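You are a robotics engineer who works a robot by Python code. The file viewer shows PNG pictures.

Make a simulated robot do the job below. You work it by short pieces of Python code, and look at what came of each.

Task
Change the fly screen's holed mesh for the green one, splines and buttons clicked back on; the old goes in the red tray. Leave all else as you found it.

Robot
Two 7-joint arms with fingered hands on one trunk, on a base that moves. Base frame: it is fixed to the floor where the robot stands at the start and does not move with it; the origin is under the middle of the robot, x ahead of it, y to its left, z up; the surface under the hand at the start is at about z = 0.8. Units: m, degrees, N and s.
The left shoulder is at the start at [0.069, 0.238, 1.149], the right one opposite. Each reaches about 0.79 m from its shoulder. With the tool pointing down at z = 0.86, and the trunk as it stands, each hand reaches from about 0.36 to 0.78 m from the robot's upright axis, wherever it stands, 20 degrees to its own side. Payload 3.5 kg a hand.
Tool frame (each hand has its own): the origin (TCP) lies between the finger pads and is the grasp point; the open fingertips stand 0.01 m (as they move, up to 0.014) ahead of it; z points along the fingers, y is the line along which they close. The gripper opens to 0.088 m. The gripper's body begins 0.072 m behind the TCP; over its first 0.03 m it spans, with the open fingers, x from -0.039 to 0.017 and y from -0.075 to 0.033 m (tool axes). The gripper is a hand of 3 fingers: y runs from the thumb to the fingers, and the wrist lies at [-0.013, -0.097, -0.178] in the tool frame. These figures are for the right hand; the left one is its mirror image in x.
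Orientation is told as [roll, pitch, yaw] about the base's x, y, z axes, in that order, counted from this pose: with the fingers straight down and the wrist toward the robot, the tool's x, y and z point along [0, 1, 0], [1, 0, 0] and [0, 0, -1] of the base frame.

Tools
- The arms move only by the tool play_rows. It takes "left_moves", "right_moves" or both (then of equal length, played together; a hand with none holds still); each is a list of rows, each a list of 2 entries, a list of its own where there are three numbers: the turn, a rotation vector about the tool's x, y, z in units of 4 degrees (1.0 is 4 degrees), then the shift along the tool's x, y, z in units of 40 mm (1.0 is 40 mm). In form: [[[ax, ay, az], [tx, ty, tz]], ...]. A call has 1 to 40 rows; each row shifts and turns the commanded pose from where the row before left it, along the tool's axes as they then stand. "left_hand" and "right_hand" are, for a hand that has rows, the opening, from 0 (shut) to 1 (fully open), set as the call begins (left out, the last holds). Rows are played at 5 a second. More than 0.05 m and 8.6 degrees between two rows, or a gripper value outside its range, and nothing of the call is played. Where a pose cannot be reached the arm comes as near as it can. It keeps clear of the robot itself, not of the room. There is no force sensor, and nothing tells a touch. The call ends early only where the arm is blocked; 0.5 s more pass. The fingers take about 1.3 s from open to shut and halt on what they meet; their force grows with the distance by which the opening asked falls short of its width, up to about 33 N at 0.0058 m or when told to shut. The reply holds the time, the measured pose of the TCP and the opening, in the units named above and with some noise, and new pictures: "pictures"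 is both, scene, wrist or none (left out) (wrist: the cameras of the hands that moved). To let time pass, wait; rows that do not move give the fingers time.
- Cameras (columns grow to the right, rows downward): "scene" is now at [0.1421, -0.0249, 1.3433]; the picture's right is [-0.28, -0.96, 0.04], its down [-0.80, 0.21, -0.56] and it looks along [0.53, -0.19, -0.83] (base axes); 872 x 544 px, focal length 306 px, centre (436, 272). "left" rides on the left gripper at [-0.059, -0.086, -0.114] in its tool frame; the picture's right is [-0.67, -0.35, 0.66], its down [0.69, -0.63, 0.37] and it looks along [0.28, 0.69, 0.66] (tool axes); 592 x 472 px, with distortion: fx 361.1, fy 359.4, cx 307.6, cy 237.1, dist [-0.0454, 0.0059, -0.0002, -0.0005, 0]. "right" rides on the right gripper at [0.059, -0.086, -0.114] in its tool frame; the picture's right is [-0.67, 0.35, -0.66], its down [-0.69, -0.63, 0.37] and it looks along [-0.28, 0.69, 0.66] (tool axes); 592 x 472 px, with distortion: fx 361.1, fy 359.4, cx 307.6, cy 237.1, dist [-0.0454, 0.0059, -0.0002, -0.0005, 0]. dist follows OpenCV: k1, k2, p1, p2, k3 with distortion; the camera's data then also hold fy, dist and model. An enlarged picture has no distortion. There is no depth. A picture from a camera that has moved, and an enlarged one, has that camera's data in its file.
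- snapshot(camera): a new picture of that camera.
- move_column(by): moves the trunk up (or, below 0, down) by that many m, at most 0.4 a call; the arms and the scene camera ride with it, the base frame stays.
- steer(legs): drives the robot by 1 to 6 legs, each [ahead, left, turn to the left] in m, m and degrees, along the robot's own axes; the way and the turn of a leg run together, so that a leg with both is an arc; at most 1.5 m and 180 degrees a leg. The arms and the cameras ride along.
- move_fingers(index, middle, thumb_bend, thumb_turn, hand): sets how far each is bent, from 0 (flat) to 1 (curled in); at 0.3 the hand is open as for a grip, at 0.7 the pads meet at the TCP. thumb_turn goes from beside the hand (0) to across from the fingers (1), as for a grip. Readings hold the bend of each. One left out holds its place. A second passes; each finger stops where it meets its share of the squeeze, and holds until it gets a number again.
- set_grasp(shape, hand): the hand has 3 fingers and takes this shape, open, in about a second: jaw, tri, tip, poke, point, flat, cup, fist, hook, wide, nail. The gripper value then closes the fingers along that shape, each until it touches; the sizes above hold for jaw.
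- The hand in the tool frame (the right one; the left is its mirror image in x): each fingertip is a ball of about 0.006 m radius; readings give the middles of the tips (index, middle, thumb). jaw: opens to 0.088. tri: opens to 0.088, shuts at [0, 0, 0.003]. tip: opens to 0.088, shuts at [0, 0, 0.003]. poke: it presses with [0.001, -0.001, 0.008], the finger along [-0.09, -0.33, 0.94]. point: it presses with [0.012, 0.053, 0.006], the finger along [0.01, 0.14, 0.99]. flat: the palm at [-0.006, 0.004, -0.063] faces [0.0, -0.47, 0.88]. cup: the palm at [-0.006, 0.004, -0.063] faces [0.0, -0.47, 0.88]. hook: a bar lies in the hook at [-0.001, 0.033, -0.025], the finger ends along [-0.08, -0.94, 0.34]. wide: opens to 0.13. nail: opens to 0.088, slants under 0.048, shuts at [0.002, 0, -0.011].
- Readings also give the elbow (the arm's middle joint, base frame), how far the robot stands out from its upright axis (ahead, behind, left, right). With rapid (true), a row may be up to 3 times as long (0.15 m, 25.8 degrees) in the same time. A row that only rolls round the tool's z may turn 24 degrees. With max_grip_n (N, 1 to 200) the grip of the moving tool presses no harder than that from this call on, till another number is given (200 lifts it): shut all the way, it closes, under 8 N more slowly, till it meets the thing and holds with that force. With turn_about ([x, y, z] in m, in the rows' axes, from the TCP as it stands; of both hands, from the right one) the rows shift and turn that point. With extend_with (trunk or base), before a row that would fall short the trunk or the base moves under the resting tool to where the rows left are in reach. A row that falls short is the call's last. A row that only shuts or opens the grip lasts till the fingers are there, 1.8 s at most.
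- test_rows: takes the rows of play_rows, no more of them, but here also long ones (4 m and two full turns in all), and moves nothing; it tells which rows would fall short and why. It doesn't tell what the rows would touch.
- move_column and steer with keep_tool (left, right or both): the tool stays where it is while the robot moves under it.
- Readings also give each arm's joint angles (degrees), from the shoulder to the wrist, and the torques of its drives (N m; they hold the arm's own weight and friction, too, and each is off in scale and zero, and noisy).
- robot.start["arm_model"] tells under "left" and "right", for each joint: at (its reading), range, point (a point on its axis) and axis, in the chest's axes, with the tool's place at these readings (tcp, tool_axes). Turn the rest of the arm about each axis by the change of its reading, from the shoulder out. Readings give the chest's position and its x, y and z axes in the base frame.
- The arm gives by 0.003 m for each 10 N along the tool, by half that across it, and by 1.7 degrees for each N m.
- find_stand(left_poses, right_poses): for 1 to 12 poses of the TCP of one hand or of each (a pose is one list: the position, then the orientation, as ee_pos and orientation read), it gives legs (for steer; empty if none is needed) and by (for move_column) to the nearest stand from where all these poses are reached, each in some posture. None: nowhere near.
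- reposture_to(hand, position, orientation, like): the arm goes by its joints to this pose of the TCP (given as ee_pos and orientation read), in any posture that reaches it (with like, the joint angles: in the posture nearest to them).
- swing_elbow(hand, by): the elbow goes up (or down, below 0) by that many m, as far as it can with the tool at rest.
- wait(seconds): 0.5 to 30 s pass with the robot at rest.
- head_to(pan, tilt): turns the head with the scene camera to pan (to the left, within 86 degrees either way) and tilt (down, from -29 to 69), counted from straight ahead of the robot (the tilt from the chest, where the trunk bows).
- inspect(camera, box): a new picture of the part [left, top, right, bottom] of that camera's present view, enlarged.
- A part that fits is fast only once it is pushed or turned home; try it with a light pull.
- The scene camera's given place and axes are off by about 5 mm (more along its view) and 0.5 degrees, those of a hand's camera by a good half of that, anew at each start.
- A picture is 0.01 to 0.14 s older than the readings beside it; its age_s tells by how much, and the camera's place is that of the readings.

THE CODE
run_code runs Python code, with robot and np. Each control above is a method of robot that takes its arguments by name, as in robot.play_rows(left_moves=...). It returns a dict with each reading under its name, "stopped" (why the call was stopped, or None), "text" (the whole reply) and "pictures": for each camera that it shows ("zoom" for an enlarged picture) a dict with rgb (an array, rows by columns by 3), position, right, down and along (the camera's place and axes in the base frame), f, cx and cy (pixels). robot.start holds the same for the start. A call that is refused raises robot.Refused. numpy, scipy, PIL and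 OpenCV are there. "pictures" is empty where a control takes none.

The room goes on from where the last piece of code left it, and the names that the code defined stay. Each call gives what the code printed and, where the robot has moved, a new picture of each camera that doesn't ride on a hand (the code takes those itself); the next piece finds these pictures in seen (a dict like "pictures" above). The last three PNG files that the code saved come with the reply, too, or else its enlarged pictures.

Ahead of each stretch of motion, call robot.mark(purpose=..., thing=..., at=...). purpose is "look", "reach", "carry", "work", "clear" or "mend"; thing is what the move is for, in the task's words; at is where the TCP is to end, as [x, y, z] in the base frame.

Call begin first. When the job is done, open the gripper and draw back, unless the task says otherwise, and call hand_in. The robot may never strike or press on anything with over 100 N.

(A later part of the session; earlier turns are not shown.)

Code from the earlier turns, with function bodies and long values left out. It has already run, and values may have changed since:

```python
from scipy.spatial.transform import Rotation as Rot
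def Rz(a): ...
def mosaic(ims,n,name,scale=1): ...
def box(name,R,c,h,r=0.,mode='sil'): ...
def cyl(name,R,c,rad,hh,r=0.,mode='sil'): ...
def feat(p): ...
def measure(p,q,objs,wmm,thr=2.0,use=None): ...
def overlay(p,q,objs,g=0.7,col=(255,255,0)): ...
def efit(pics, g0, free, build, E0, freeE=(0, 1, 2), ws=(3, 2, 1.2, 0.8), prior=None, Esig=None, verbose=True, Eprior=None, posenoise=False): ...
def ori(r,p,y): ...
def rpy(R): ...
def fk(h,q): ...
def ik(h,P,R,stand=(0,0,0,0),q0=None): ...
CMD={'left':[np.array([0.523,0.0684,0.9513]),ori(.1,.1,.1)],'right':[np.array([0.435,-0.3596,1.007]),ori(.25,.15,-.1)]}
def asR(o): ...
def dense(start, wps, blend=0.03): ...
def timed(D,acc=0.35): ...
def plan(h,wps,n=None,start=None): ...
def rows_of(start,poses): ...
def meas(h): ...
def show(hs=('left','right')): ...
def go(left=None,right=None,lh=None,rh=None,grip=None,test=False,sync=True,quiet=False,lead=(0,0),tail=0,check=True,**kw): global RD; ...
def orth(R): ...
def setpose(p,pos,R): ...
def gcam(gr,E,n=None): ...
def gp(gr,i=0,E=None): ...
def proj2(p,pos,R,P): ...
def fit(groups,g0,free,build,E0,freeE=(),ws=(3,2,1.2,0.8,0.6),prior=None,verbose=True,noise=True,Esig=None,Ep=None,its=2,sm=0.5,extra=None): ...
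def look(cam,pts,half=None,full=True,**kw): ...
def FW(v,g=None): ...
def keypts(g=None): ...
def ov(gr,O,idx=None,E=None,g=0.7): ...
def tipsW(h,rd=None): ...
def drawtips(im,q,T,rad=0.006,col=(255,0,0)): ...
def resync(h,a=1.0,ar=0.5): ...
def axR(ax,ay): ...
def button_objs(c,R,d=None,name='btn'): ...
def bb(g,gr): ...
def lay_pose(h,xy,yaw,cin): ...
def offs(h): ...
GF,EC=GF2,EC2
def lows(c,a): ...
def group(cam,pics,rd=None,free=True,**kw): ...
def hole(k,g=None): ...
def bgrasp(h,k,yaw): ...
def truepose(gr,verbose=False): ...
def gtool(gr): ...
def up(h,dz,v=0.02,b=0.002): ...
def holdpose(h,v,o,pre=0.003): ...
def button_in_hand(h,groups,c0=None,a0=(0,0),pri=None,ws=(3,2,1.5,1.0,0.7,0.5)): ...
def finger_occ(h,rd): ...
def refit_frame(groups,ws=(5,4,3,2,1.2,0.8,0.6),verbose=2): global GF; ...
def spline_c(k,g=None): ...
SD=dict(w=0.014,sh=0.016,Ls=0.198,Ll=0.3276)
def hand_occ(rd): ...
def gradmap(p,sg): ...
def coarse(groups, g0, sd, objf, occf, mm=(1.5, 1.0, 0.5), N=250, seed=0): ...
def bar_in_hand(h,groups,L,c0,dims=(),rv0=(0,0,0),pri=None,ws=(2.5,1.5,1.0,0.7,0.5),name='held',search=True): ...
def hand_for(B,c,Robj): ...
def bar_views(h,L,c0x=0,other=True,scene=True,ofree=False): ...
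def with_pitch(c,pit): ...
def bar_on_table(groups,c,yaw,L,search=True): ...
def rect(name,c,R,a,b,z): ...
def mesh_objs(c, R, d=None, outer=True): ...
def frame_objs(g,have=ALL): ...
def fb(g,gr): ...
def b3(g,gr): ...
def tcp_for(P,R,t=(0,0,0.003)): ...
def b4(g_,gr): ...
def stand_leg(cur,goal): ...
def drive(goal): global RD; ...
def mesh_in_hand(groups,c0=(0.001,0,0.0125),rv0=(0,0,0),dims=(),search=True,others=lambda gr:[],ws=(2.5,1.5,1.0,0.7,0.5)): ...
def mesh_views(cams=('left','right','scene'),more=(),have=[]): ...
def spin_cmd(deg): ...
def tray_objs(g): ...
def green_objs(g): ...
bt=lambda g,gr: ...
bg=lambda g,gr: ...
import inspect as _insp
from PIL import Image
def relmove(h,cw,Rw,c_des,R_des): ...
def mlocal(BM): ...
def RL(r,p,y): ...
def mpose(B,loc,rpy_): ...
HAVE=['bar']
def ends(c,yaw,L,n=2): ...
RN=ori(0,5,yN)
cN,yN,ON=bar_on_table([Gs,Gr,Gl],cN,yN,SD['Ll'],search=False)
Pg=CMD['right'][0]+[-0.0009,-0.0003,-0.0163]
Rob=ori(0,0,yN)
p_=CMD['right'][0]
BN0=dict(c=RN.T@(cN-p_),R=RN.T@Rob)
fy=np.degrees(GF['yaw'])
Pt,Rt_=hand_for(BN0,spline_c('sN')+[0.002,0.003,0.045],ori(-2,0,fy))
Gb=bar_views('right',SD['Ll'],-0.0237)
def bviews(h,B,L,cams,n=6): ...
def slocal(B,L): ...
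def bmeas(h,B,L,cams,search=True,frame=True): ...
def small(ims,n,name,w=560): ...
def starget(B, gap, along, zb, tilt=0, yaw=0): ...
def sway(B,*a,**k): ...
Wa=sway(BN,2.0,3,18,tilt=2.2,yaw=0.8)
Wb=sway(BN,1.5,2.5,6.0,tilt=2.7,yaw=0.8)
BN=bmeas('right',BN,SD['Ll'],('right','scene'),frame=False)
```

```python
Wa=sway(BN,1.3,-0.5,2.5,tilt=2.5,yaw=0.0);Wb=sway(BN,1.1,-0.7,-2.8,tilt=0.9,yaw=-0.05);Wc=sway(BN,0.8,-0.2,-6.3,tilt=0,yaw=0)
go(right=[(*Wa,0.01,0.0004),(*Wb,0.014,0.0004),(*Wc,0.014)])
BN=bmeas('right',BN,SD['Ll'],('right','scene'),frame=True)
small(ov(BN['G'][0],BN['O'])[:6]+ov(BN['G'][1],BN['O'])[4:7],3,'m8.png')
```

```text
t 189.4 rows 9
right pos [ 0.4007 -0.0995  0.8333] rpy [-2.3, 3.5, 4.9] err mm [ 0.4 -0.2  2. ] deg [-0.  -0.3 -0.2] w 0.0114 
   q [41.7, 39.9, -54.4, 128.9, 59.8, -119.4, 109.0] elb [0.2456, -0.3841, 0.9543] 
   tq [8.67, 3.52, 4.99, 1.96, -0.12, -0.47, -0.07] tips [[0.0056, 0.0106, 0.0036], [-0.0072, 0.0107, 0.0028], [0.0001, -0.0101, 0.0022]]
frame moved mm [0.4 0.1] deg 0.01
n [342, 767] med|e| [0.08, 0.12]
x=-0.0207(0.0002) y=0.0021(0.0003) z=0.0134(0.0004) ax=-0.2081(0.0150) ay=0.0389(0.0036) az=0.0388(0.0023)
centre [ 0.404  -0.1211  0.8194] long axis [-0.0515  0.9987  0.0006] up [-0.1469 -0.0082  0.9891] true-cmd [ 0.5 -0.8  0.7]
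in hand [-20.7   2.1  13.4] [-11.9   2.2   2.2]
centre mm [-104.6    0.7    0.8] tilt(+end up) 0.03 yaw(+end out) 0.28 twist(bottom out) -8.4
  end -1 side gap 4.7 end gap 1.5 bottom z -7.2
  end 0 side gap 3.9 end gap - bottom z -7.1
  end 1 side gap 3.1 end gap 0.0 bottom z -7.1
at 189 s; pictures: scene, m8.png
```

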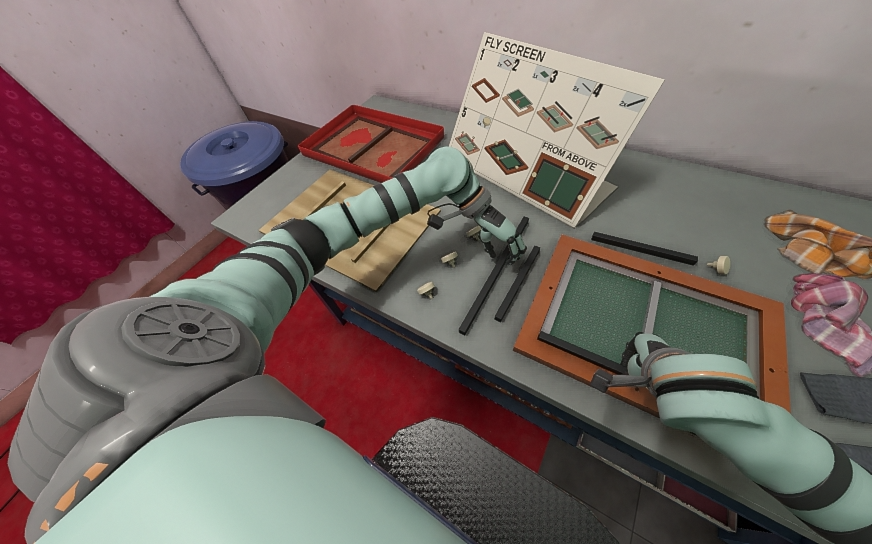

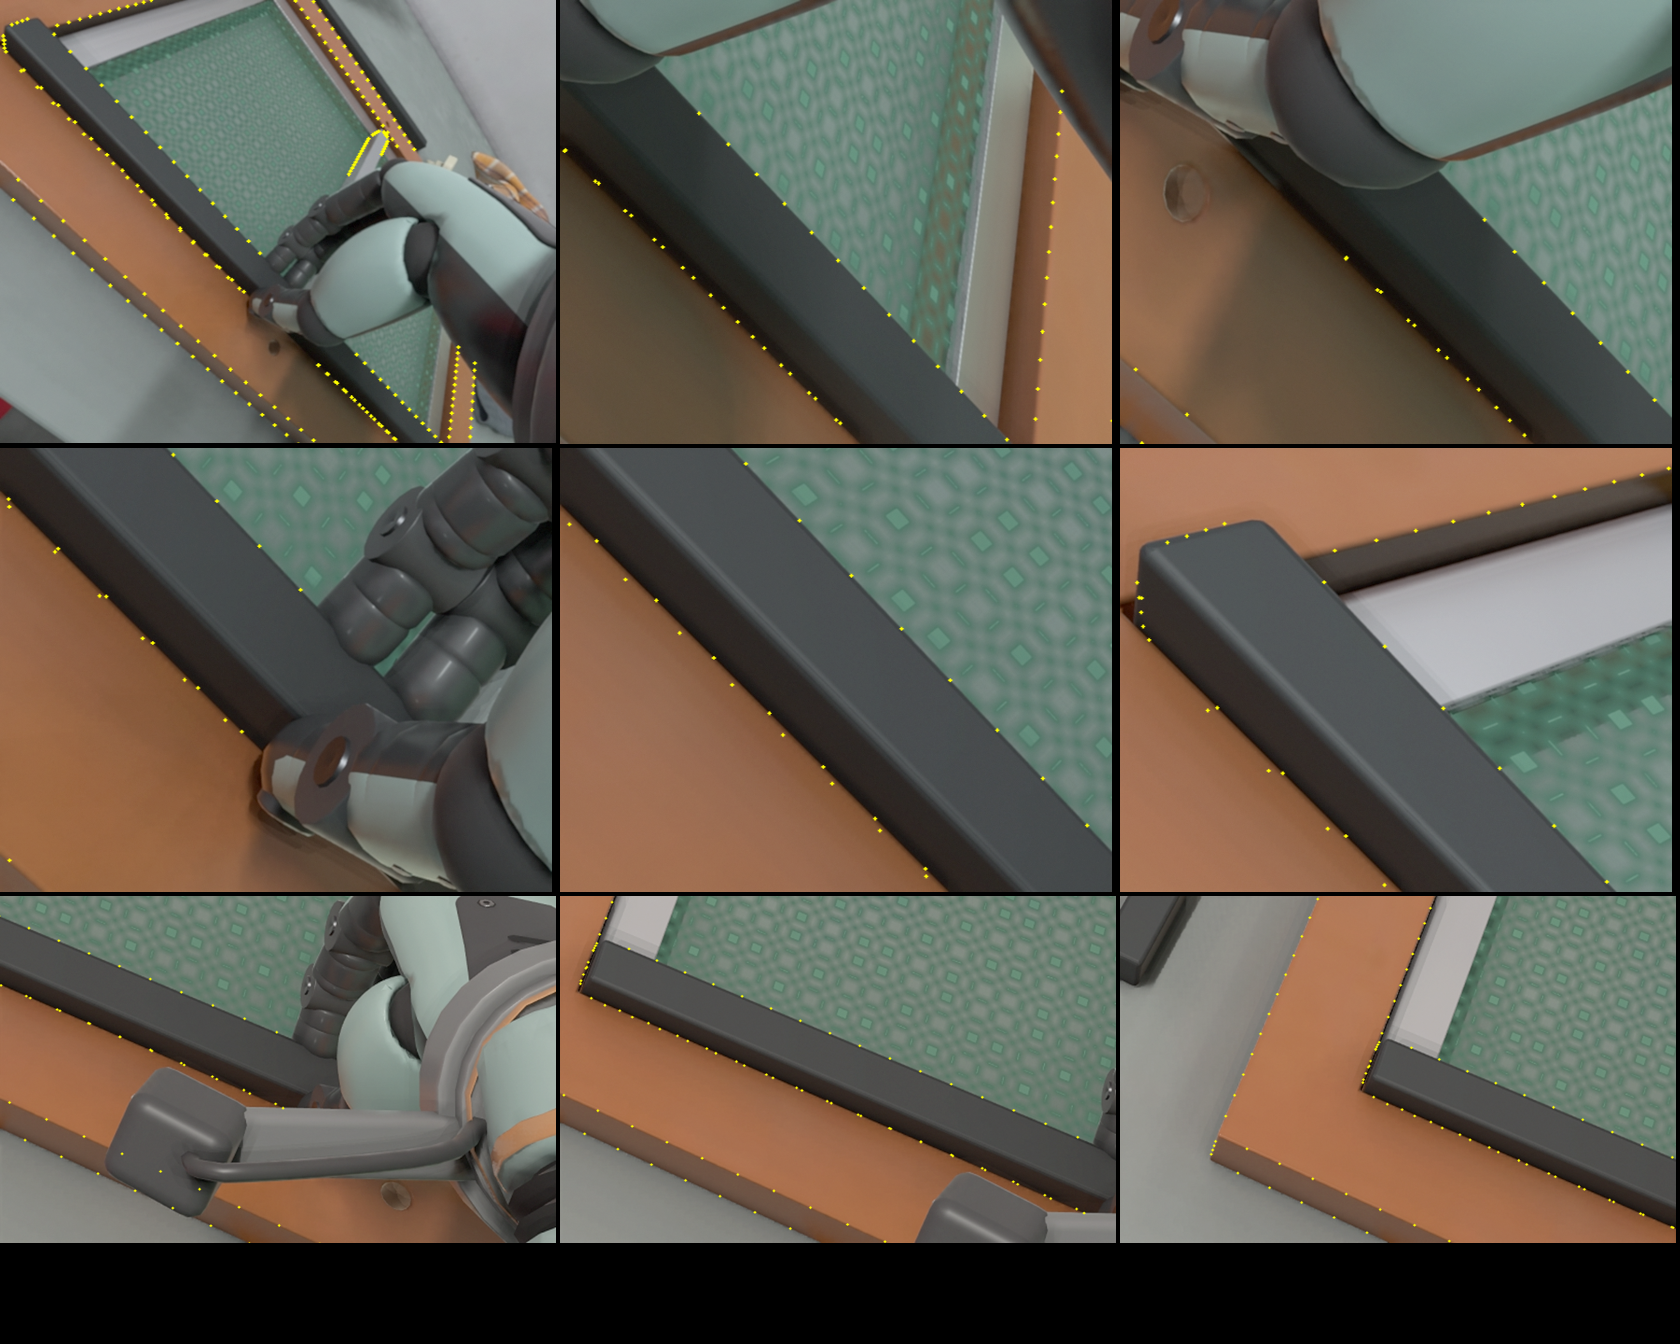

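```python
def seat_fit(G,key,verbose=True):
    lng=key in('sN','sF');L=SD['Ll'] if lng else SD['Ls'];hv=[k for k in HAVE if k!=key]
    def ob(g):
        Rf=Rz(GF['yaw'])@(Rz(np.pi/2) if lng else np.eye(3));R=Rf@Rot.from_rotvec([0,-g['tilt'],g['yw']]).as_matrix()
        return [box('sp',R,spline_c(key)+Rf@[g['al'],g['sd'],g['dz']],[L/2,0.007,0.008],0.0012)]
    rim=lambda: [dict(box('occ',Rz(GF['yaw']),FW([0,0,-0.011]),[0.1135,0.1635,0.0105],0.),hide=True)]
    def b(g,gr): return frame_objs(GF,hv)+ob(g)+hand_occ(gr['rd'])+finger_occ('left',gr['rd'])+finger_occ('right',gr['rd'])
    g,_=fit(G,dict(al=0,sd=0,dz=0,tilt=0,yw=0),['al','sd','dz','tilt','yw'],b,EC,ws=(1.5,1,0.7,0.5),prior=dict(al=0.001,sd=0.0006,dz=0.003,tilt=0.02,yw=0.003),verbose=False)
    print(key,'off seat mm: along %.1f side %.1f up %.1f; ends up %.1f %.1f'%(g['al']*1000,g['sd']*1000,g['dz']*1000,(g['dz']-g['tilt']*L/2)*1000,(g['dz']+g['tilt']*L/2)*1000))
    return g,b(g,G[0])
g_,O_=seat_fit(BN['G'],'sN')
Pseat=CMD['right'][0].copy()
robot.mark(purpose='work',thing='near long spline',at=[float(v) for v in Pseat])
go(right=[(Pseat+[0,0,-0.0075],CMD['right'][1],0.012)])
Gp=bviews('right',BN,SD['Ll'],('right','scene'))
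g_,O_=seat_fit(Gp,'sN');p,R=gtool(Gp[0]);print('true-cmd',np.round((p-CMD['right'][0])*1000,1),'tcp over rim',round((p-FW([0,0,0]))[2]*1000,1))
O_=frame_objs(GF,['sN','bar'])
small(ov(Gp[0],O_)[:6]+ov(Gp[1],O_)[4:7],3,'m8.png')
```

```text
sN off seat mm: along 0.7 side -0.4 up 0.8; ends up 2.0 -0.5
t 190.8 rows 4
right pos [ 0.4007 -0.0992  0.8301] rpy [-2.4, 3.6, 4.8] err mm [0.4 0.1 6.3] deg [-0.1 -0.2 -0.3] w 0.0114 
   q [41.6, 39.8, -54.5, 128.2, 59.2, -118.7, 108.4] elb [0.2459, -0.3853, 0.9524] 
   tq [3.92, 2.11, 1.9, 0.87, 1.09, 0.79, -0.04] tips [[0.0081, 0.0091, 0.0025], [-0.0086, 0.0101, 0.0016], [0.0013, -0.0116, 0.002]]
sN off seat mm: along 0.8 side -0.2 up 0.1; ends up 1.4 -1.3
true-cmd [1.  0.1 5.5] tcp over rim 10.7
at 191 s; pictures: scene, m8.png
```

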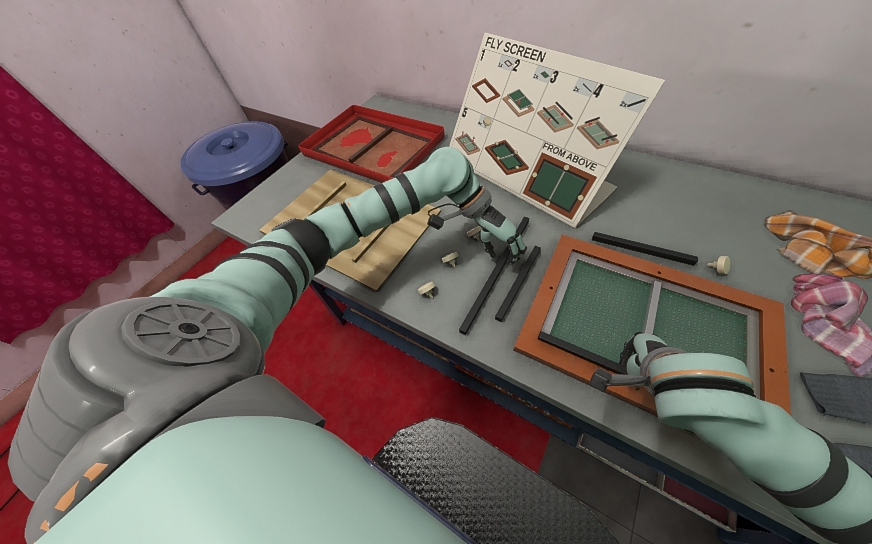

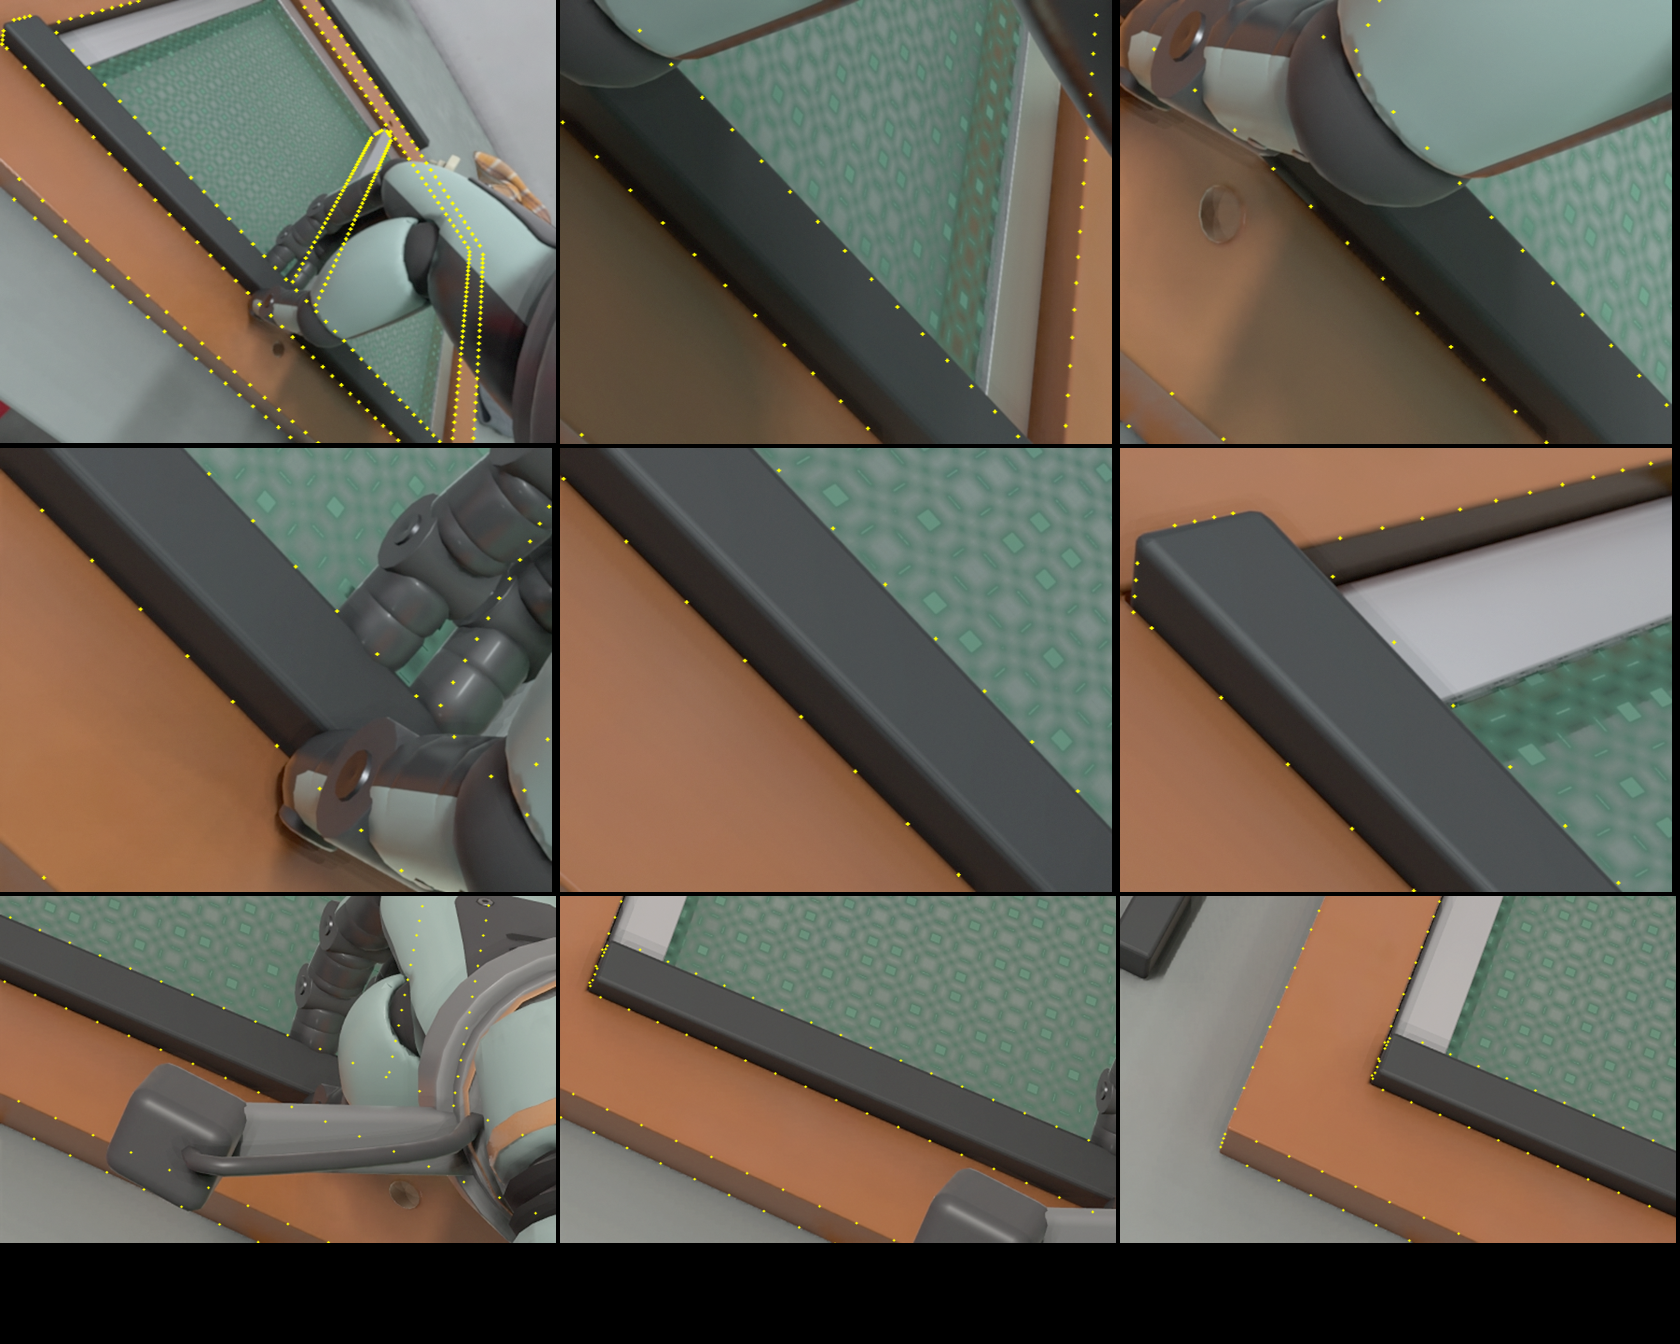

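```python
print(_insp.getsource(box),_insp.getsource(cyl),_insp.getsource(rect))
Ppress=CMD['right'][0].copy()
go(right=[(Ppress+[0,0,0.0115],CMD['right'][1],0.015)])
Gq=bviews('right',BN,SD['Ll'],('right','scene'))
O_=frame_objs(GF,['sN','bar'])
small(ov(Gq[0],O_)[:6]+ov(Gq[1],O_)[4:7],3,'m8.png')
```

```text
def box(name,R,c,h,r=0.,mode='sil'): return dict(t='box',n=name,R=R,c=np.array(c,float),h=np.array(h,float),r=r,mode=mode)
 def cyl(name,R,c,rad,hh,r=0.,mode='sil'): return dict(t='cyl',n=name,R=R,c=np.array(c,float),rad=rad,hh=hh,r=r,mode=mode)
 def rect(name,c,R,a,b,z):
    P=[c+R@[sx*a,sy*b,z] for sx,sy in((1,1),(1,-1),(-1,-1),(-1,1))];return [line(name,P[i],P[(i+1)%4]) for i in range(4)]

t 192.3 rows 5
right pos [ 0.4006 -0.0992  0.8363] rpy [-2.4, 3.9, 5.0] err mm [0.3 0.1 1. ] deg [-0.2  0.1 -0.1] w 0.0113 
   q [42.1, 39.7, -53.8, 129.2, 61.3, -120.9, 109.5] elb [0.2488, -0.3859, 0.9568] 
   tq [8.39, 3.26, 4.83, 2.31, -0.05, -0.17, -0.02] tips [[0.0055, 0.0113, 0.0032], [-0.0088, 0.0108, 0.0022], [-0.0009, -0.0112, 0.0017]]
at 192 s; pictures: scene, m8.png
```

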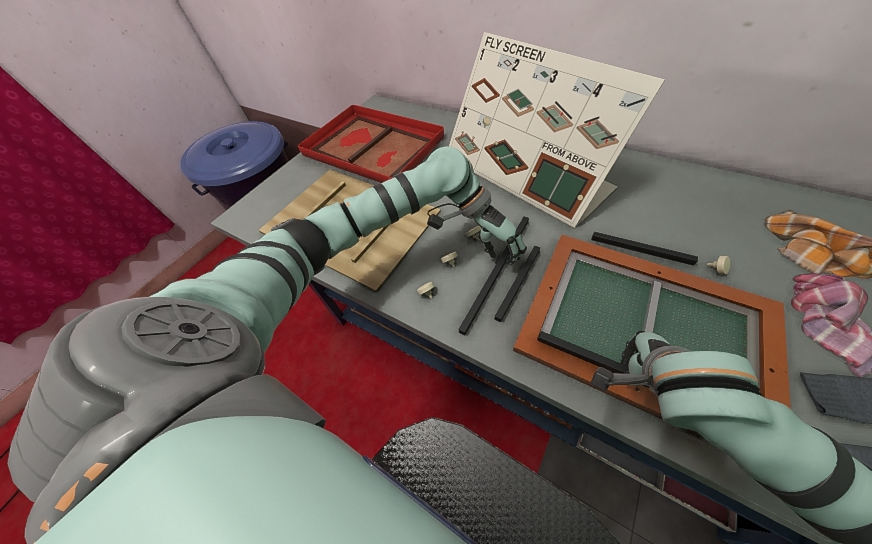

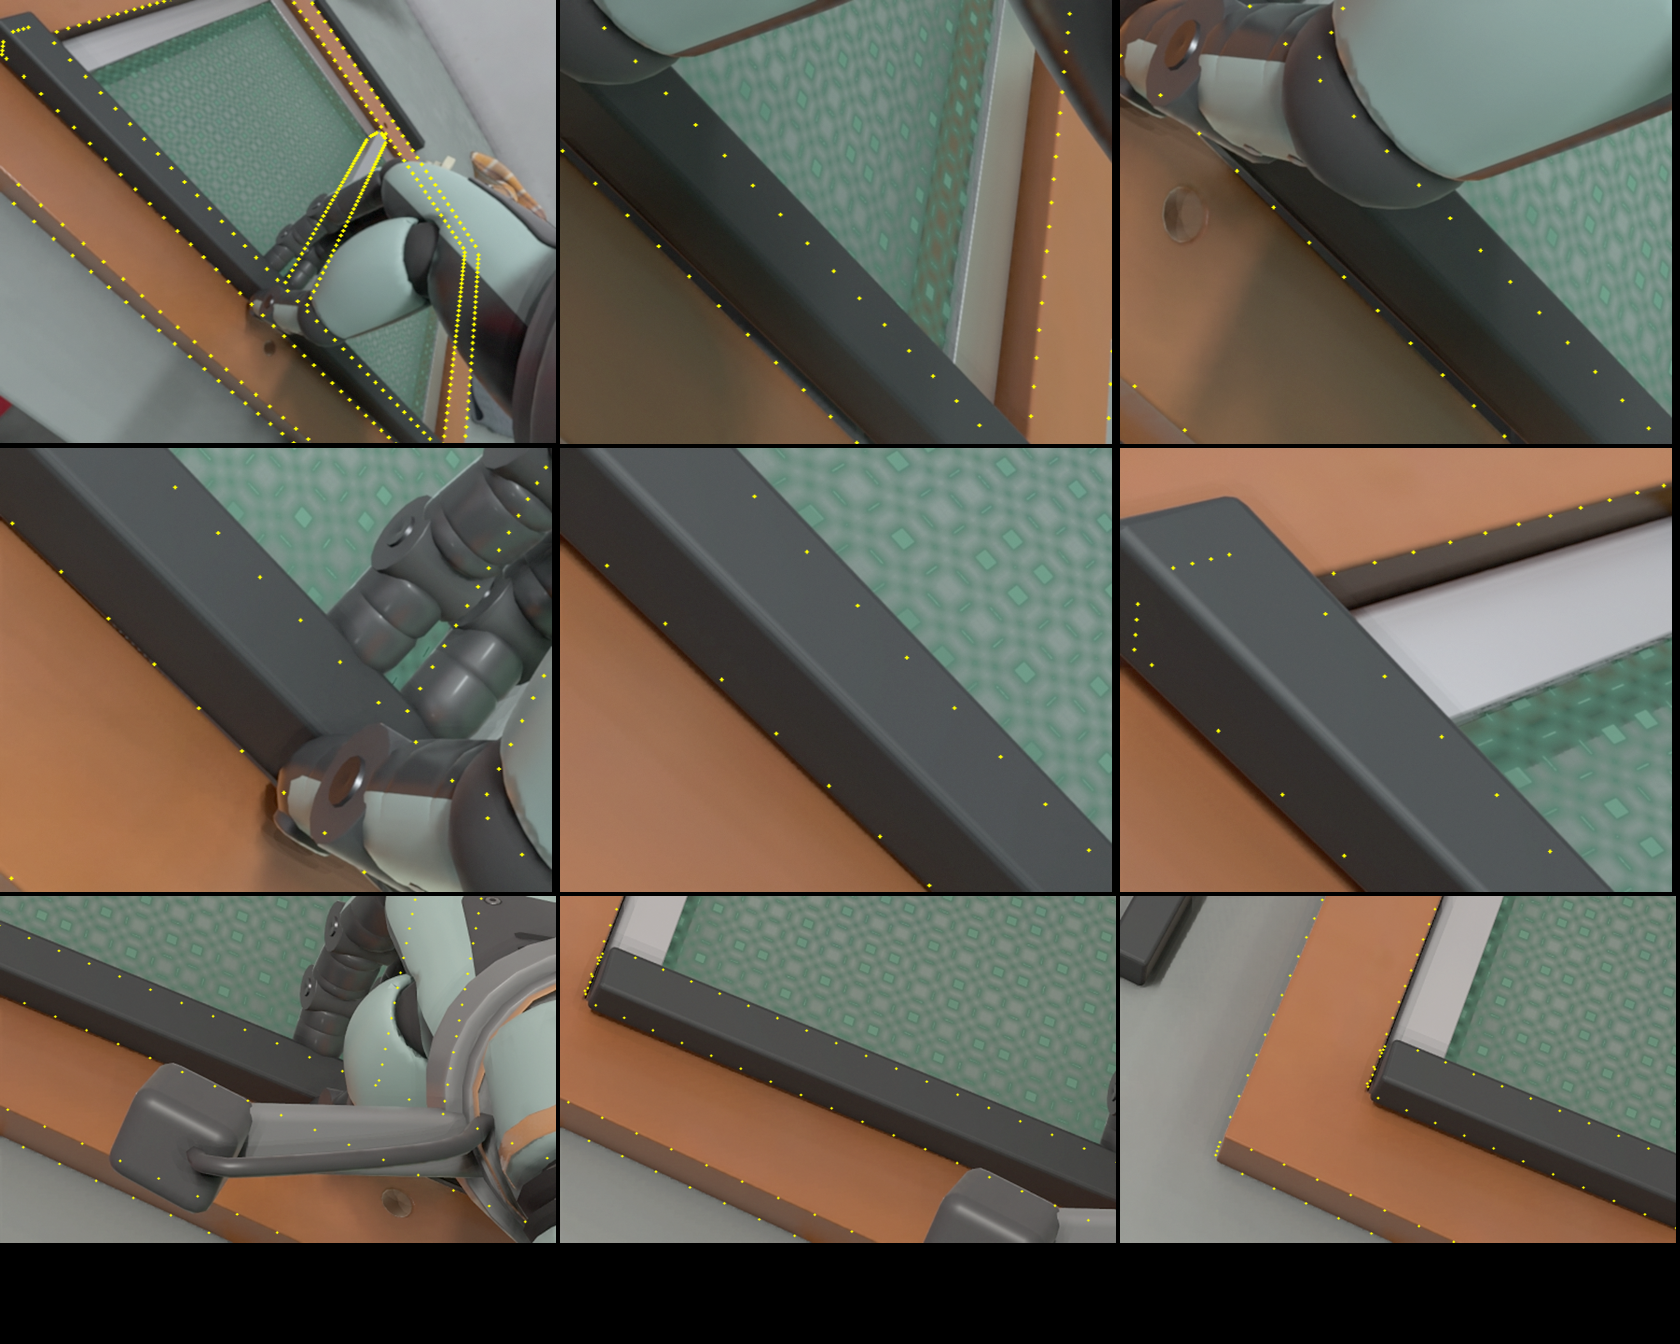

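```python
def bfit(h,G,B,L,pri=None,search=True):
    Bn=bar_in_hand(h,G,L,B['c'],rv0=B['rv'],search=search,pri=pri);Bn['G']=G;Bn['cmd']=[CMD[h][0].copy(),CMD[h][1].copy()]
    print('in hand',np.round(Bn['c']*1000,1),np.round(np.degrees(Bn['rv']),1));slocal(Bn,L);return Bn
refit_frame(Gq,ws=(2,1.2,0.8,0.6),verbose=False)
BN=bfit('right',Gq,dict(c=np.array([-0.022,0.0003,0.0108]),rv=[-0.065,0.04,0.02]),SD['Ll'],pri=dict(ax=0.015,y=0.0007))
small(ov(Gq[0],BN['O'])[:6]+ov(Gq[1],BN['O'])[4:7],3,'m8.png');robot.snapshot(camera='scene');
```

```text
frame moved mm [-0.1 -0.1] deg 0.07
n [330, 702] med|e| [0.09, 0.12]
x=-0.0209(0.0002) y=0.0022(0.0003) z=0.0137(0.0004) ax=-0.0600(0.0119) ay=0.0744(0.0032) az=0.0044(0.0024)
centre [ 0.4039 -0.1213  0.8228] long axis [-0.0816  0.9962  0.0317] up [ 0.0096 -0.031   0.9995] true-cmd [ 0.4 -0.7  0.4]
in hand [-20.9   2.2  13.7] [-3.4  4.3  0.2]
centre mm [-104.7    0.8    4.2] tilt(+end up) 1.82 yaw(+end out) 1.94 twist(bottom out) 0.5
  end -1 side gap 8.1 end gap 2.0 bottom z -9.0
  end 0 side gap 2.5 end gap - bottom z -3.8
  end 1 side gap -3.0 end gap -0.1 bottom z 1.4
at 192 s; pictures: m8.png
```

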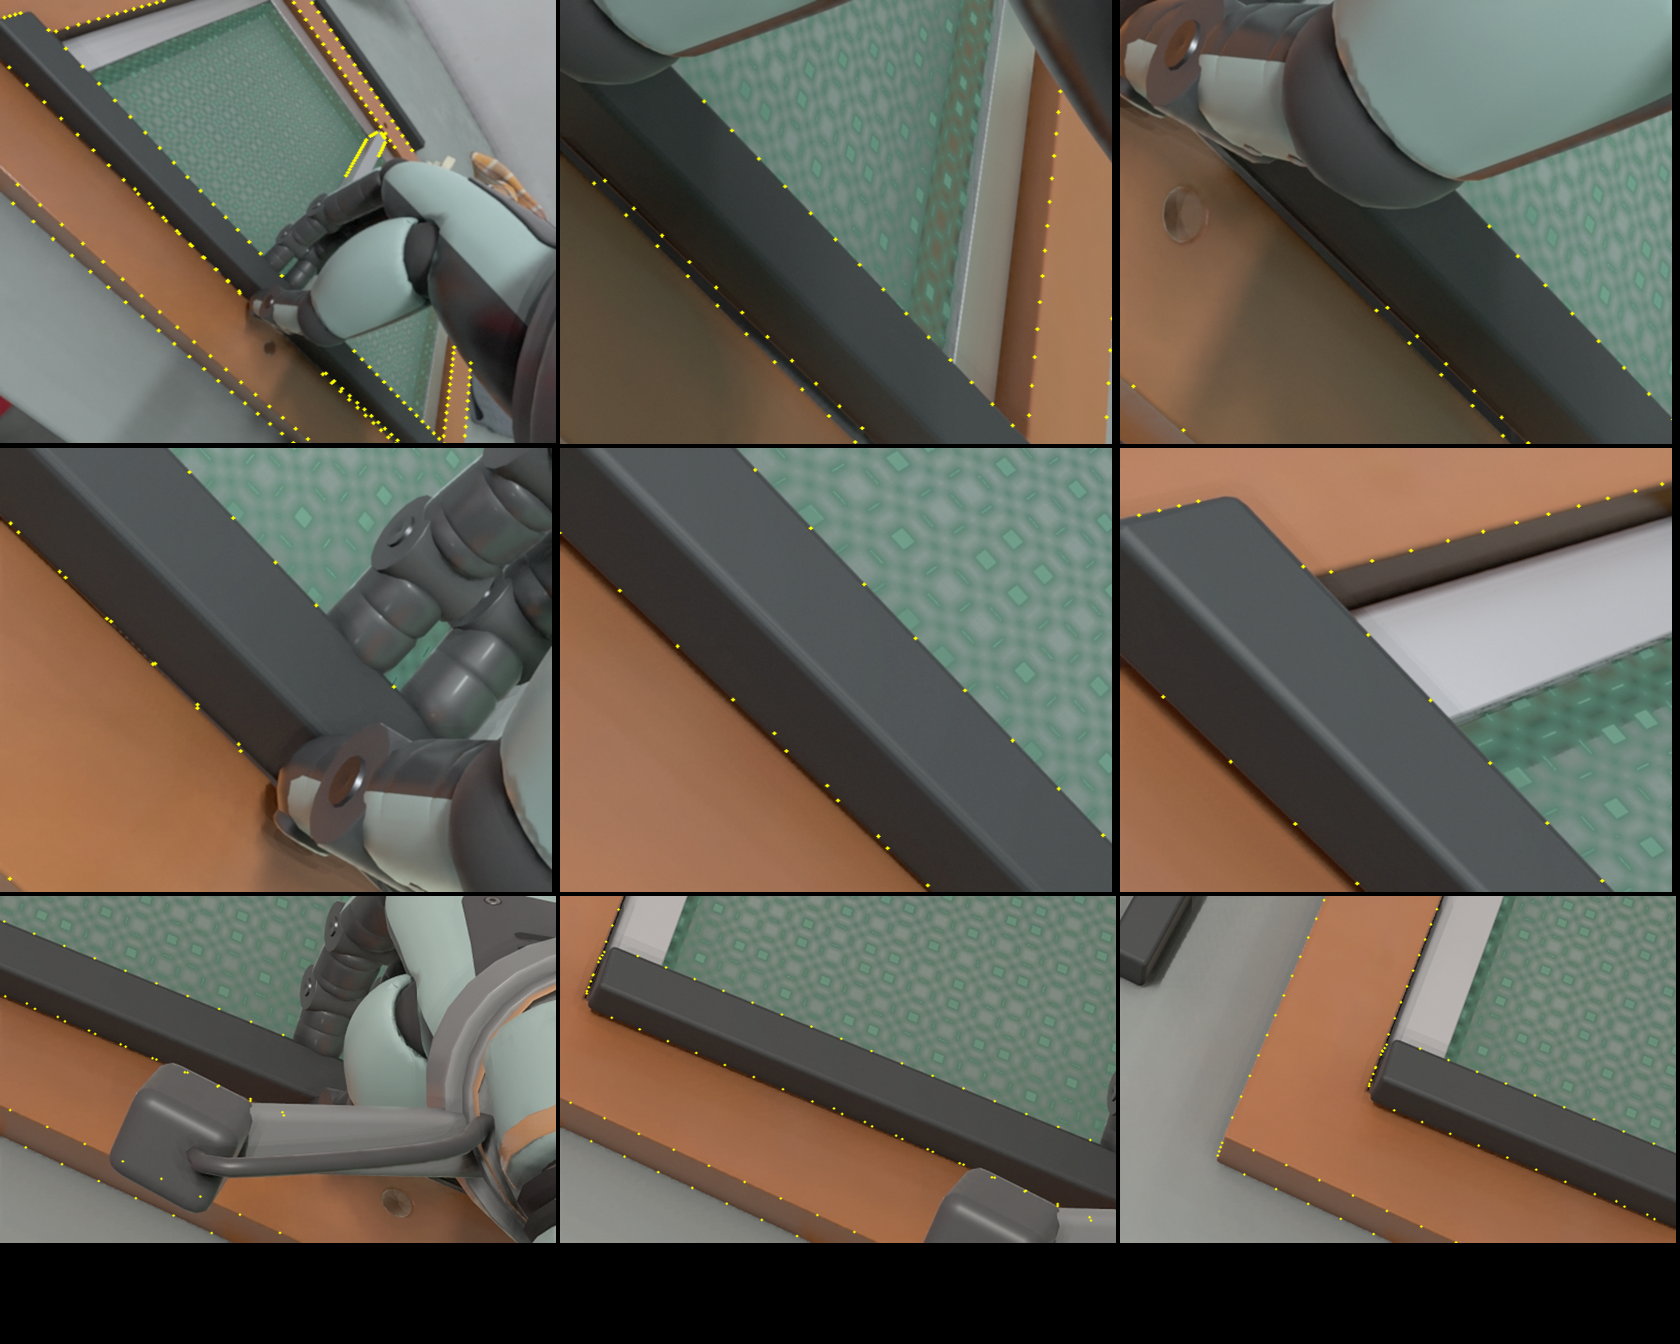

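```python
p_,R_=BN['tool'];Bc=dict(BN);Bc['c']=np.array([-0.022,0.0003,0.0108]);Bc['cw']=p_+R_@Bc['c'];slocal(Bc,SD['Ll'])
robot.mark(purpose='mend',thing='near long spline',at=[float(v) for v in Pseat])
Wa=sway(Bc,1.0,0.5,7,tilt=1.8,yaw=1.6);Wb=sway(Bc,1.6,2.2,20,tilt=2.0,yaw=0.5)
go(right=[(*Wa,0.03,0.002),(*Wb,0.04)])
BN=bmeas('right',Bc,SD['Ll'],('right','scene'),frame=False)
small(ov(BN['G'][0],BN['O'])[:6]+ov(BN['G'][1],BN['O'])[4:7],3,'m8.png')
```

```text
centre mm [-106.3   -0.2    7.3] tilt(+end up) 1.82 yaw(+end out) 1.94 twist(bottom out) 0.5
  end -1 side gap 6.5 end gap 1.0 bottom z -5.9
  end 0 side gap 0.9 end gap - bottom z -0.7
  end 1 side gap -4.6 end gap 1.0 bottom z 4.5
t 193.4 rows 4
right pos [ 0.4014 -0.0973  0.8573] rpy [-2.3, 3.5, 3.7] err mm [ 0.  -0.2  1.2] deg [-0.2  0.1  0.1] w 0.0108 
   q [44.0, 38.7, -52.1, 130.9, 67.1, -127.7, 114.5] elb [0.2565, -0.3786, 0.963] 
   tq [8.93, 2.62, 5.03, 2.11, -0.14, -0.25, 0.01] tips [[0.0052, 0.0111, 0.0035], [-0.0094, 0.0113, 0.0027], [0.0006, -0.0102, 0.0012]]
n [409, 734] med|e| [0.05, 0.11]
x=-0.0221(0.0002) y=0.0007(0.0005) z=0.0126(0.0006) ax=-0.0767(0.0175) ay=0.0670(0.0045) az=0.0305(0.0034)
centre [ 0.403  -0.1199  0.8453] long axis [-0.0365  0.999   0.0242] up [-0.0155 -0.0248  0.9996] true-cmd [ 0.1 -0.2  0.9]
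in hand [-22.1   0.7  12.6] [-4.4  3.8  1.8]
centre mm [-105.4    2.2   26.7] tilt(+end up) 1.39 yaw(+end out) -0.65 twist(bottom out) -1.0
  end -1 side gap 0.1 end gap 3.3 bottom z 14.8
  end 0 side gap 2.0 end gap - bottom z 18.7
  end 1 side gap 3.8 end gap -1.6 bottom z 22.7
at 193 s; pictures: scene, m8.png
```

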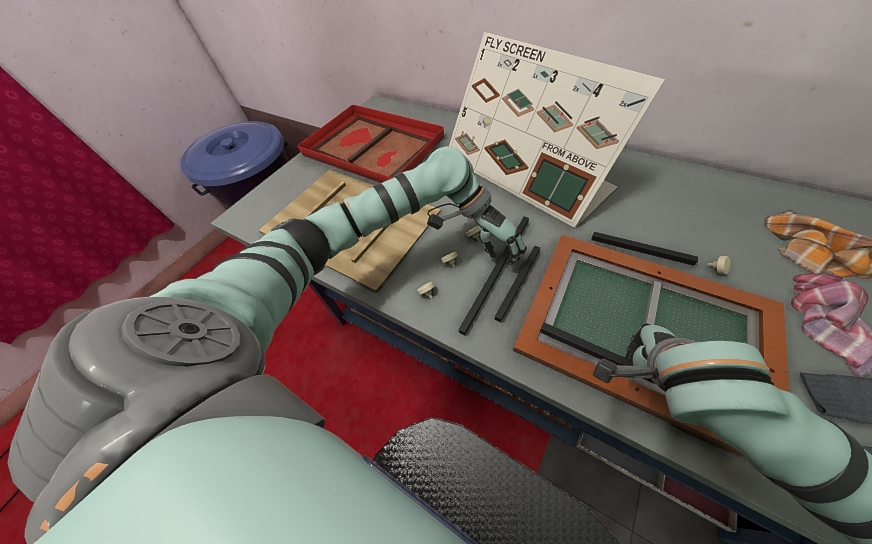

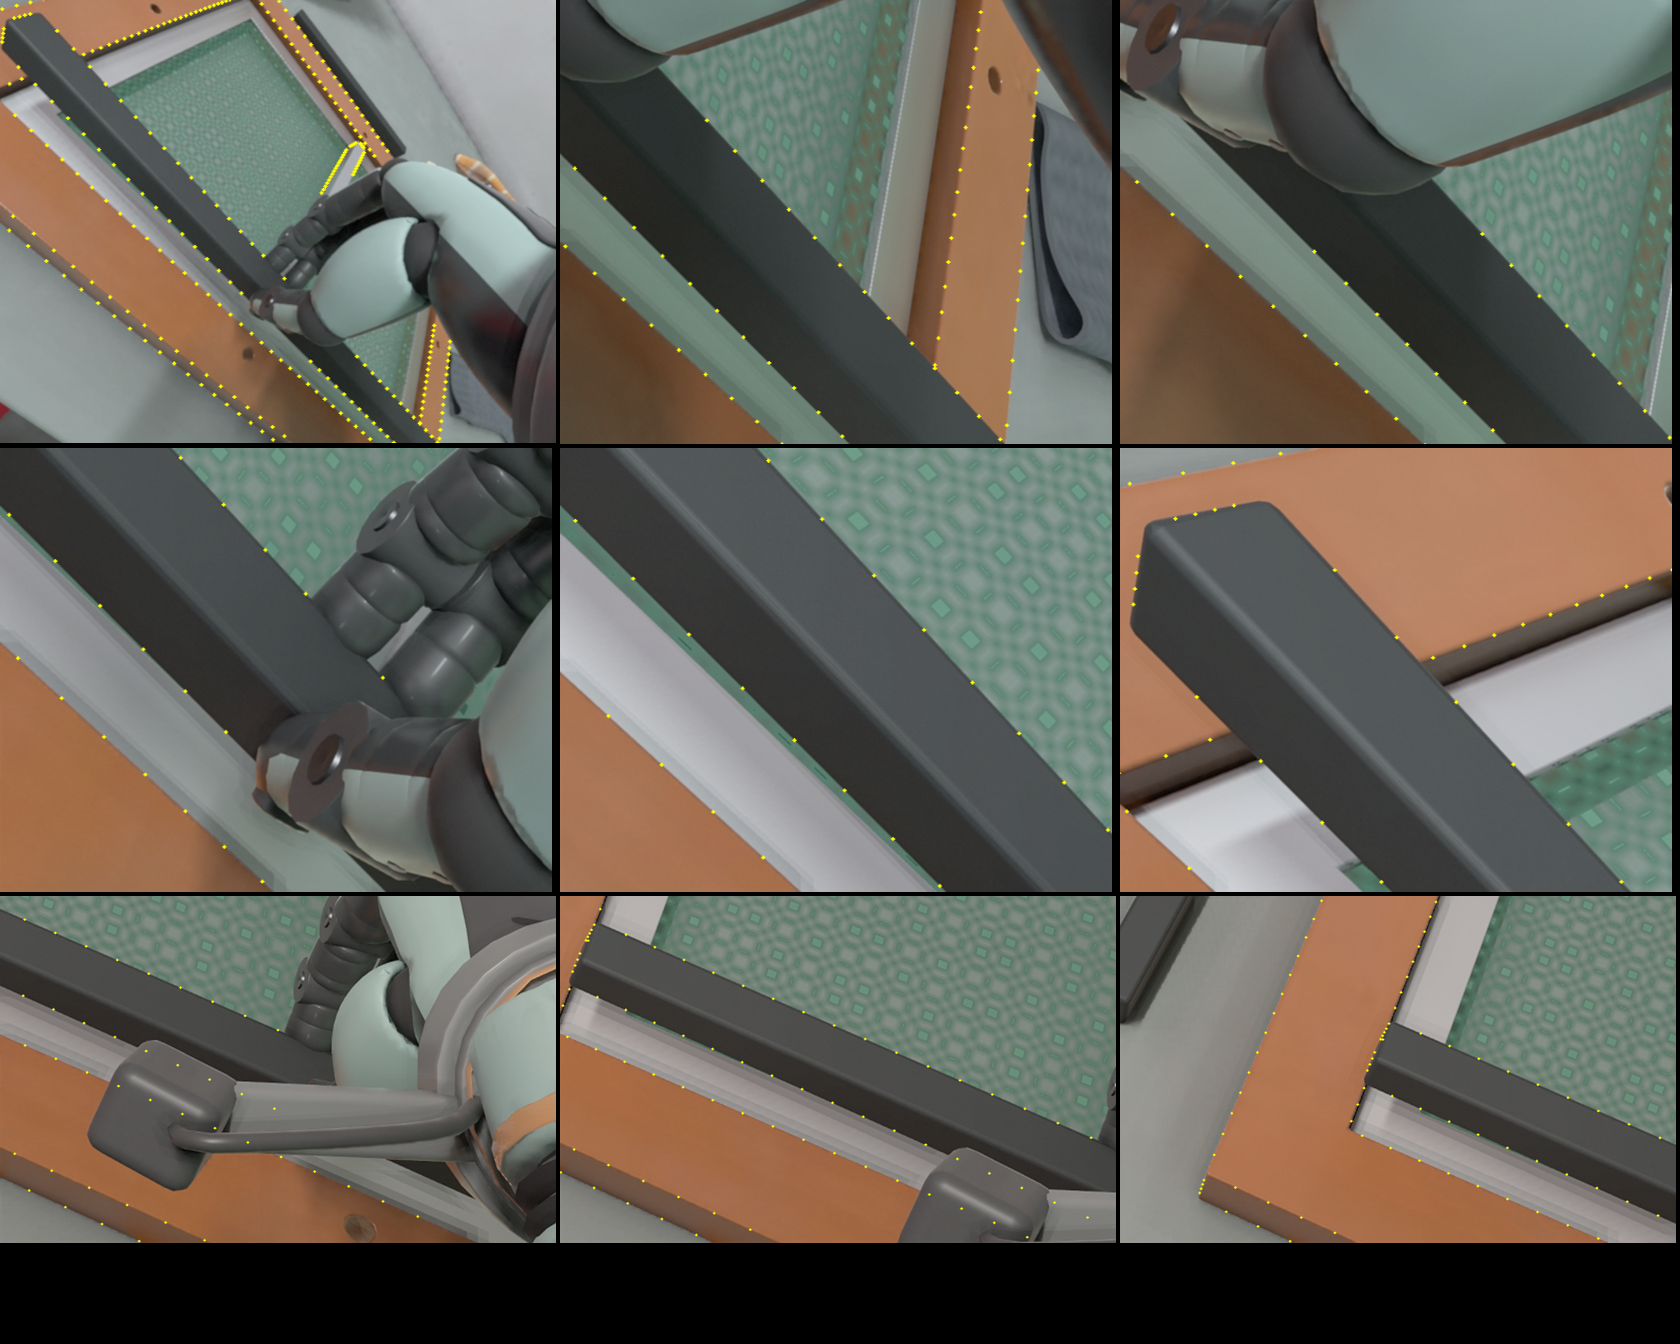

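```python
Ws=[(*sway(BN,1.4,2.0,5.5,tilt=2.8,yaw=0.7),0.03,0.001),(*sway(BN,1.2,-0.6,2.5,tilt=2.5,yaw=0.0),0.012,0.0004),(*sway(BN,1.0,-0.7,-2.8,tilt=0.9,yaw=-0.1),0.016,0.0004),(*sway(BN,0.8,-0.2,-6.5,tilt=0,yaw=0),0.016)]
go(right=Ws)
Gp=bviews('right',BN,SD['Ll'],('right','scene'))
refit_frame(Gp,ws=(2,1.2,0.8,0.6),verbose=False)
g_,O_=seat_fit(Gp,'sN');p,R=gtool(Gp[0]);print('true-cmd',np.round((p-CMD['right'][0])*1000,1),'tcp over rim',round((p-FW([0,0,0]))[2]*1000,1))
O_=frame_objs(GF,['sN','bar'])
small(ov(Gp[0],O_)[:6]+ov(Gp[1],O_)[4:7],3,'m8.png')
```

```text
t 195.6 rows 9
right pos [ 0.4015 -0.0981  0.8316] rpy [-3.5, 4.1, 4.1] err mm [1.2 1.2 1.3] deg [-0.  -0.2 -0.1] w 0.0111 
   q [42.0, 38.4, -54.2, 128.0, 61.3, -122.8, 110.5] elb [0.247, -0.3817, 0.9486] 
   tq [8.19, 3.44, 5.16, 2.26, -0.26, -0.1, -0.03] tips [[0.0065, 0.0113, 0.0031], [-0.009, 0.0112, 0.0026], [0.0006, -0.0113, 0.002]]
frame moved mm [-0.3 -0.2] deg 0.01
sN off seat mm: along 0.7 side -1.3 up 0.3; ends up 0.2 0.5
true-cmd [ 0.9 -0.1  1.2] tcp over rim 13.0
at 196 s; pictures: scene, m8.png
```

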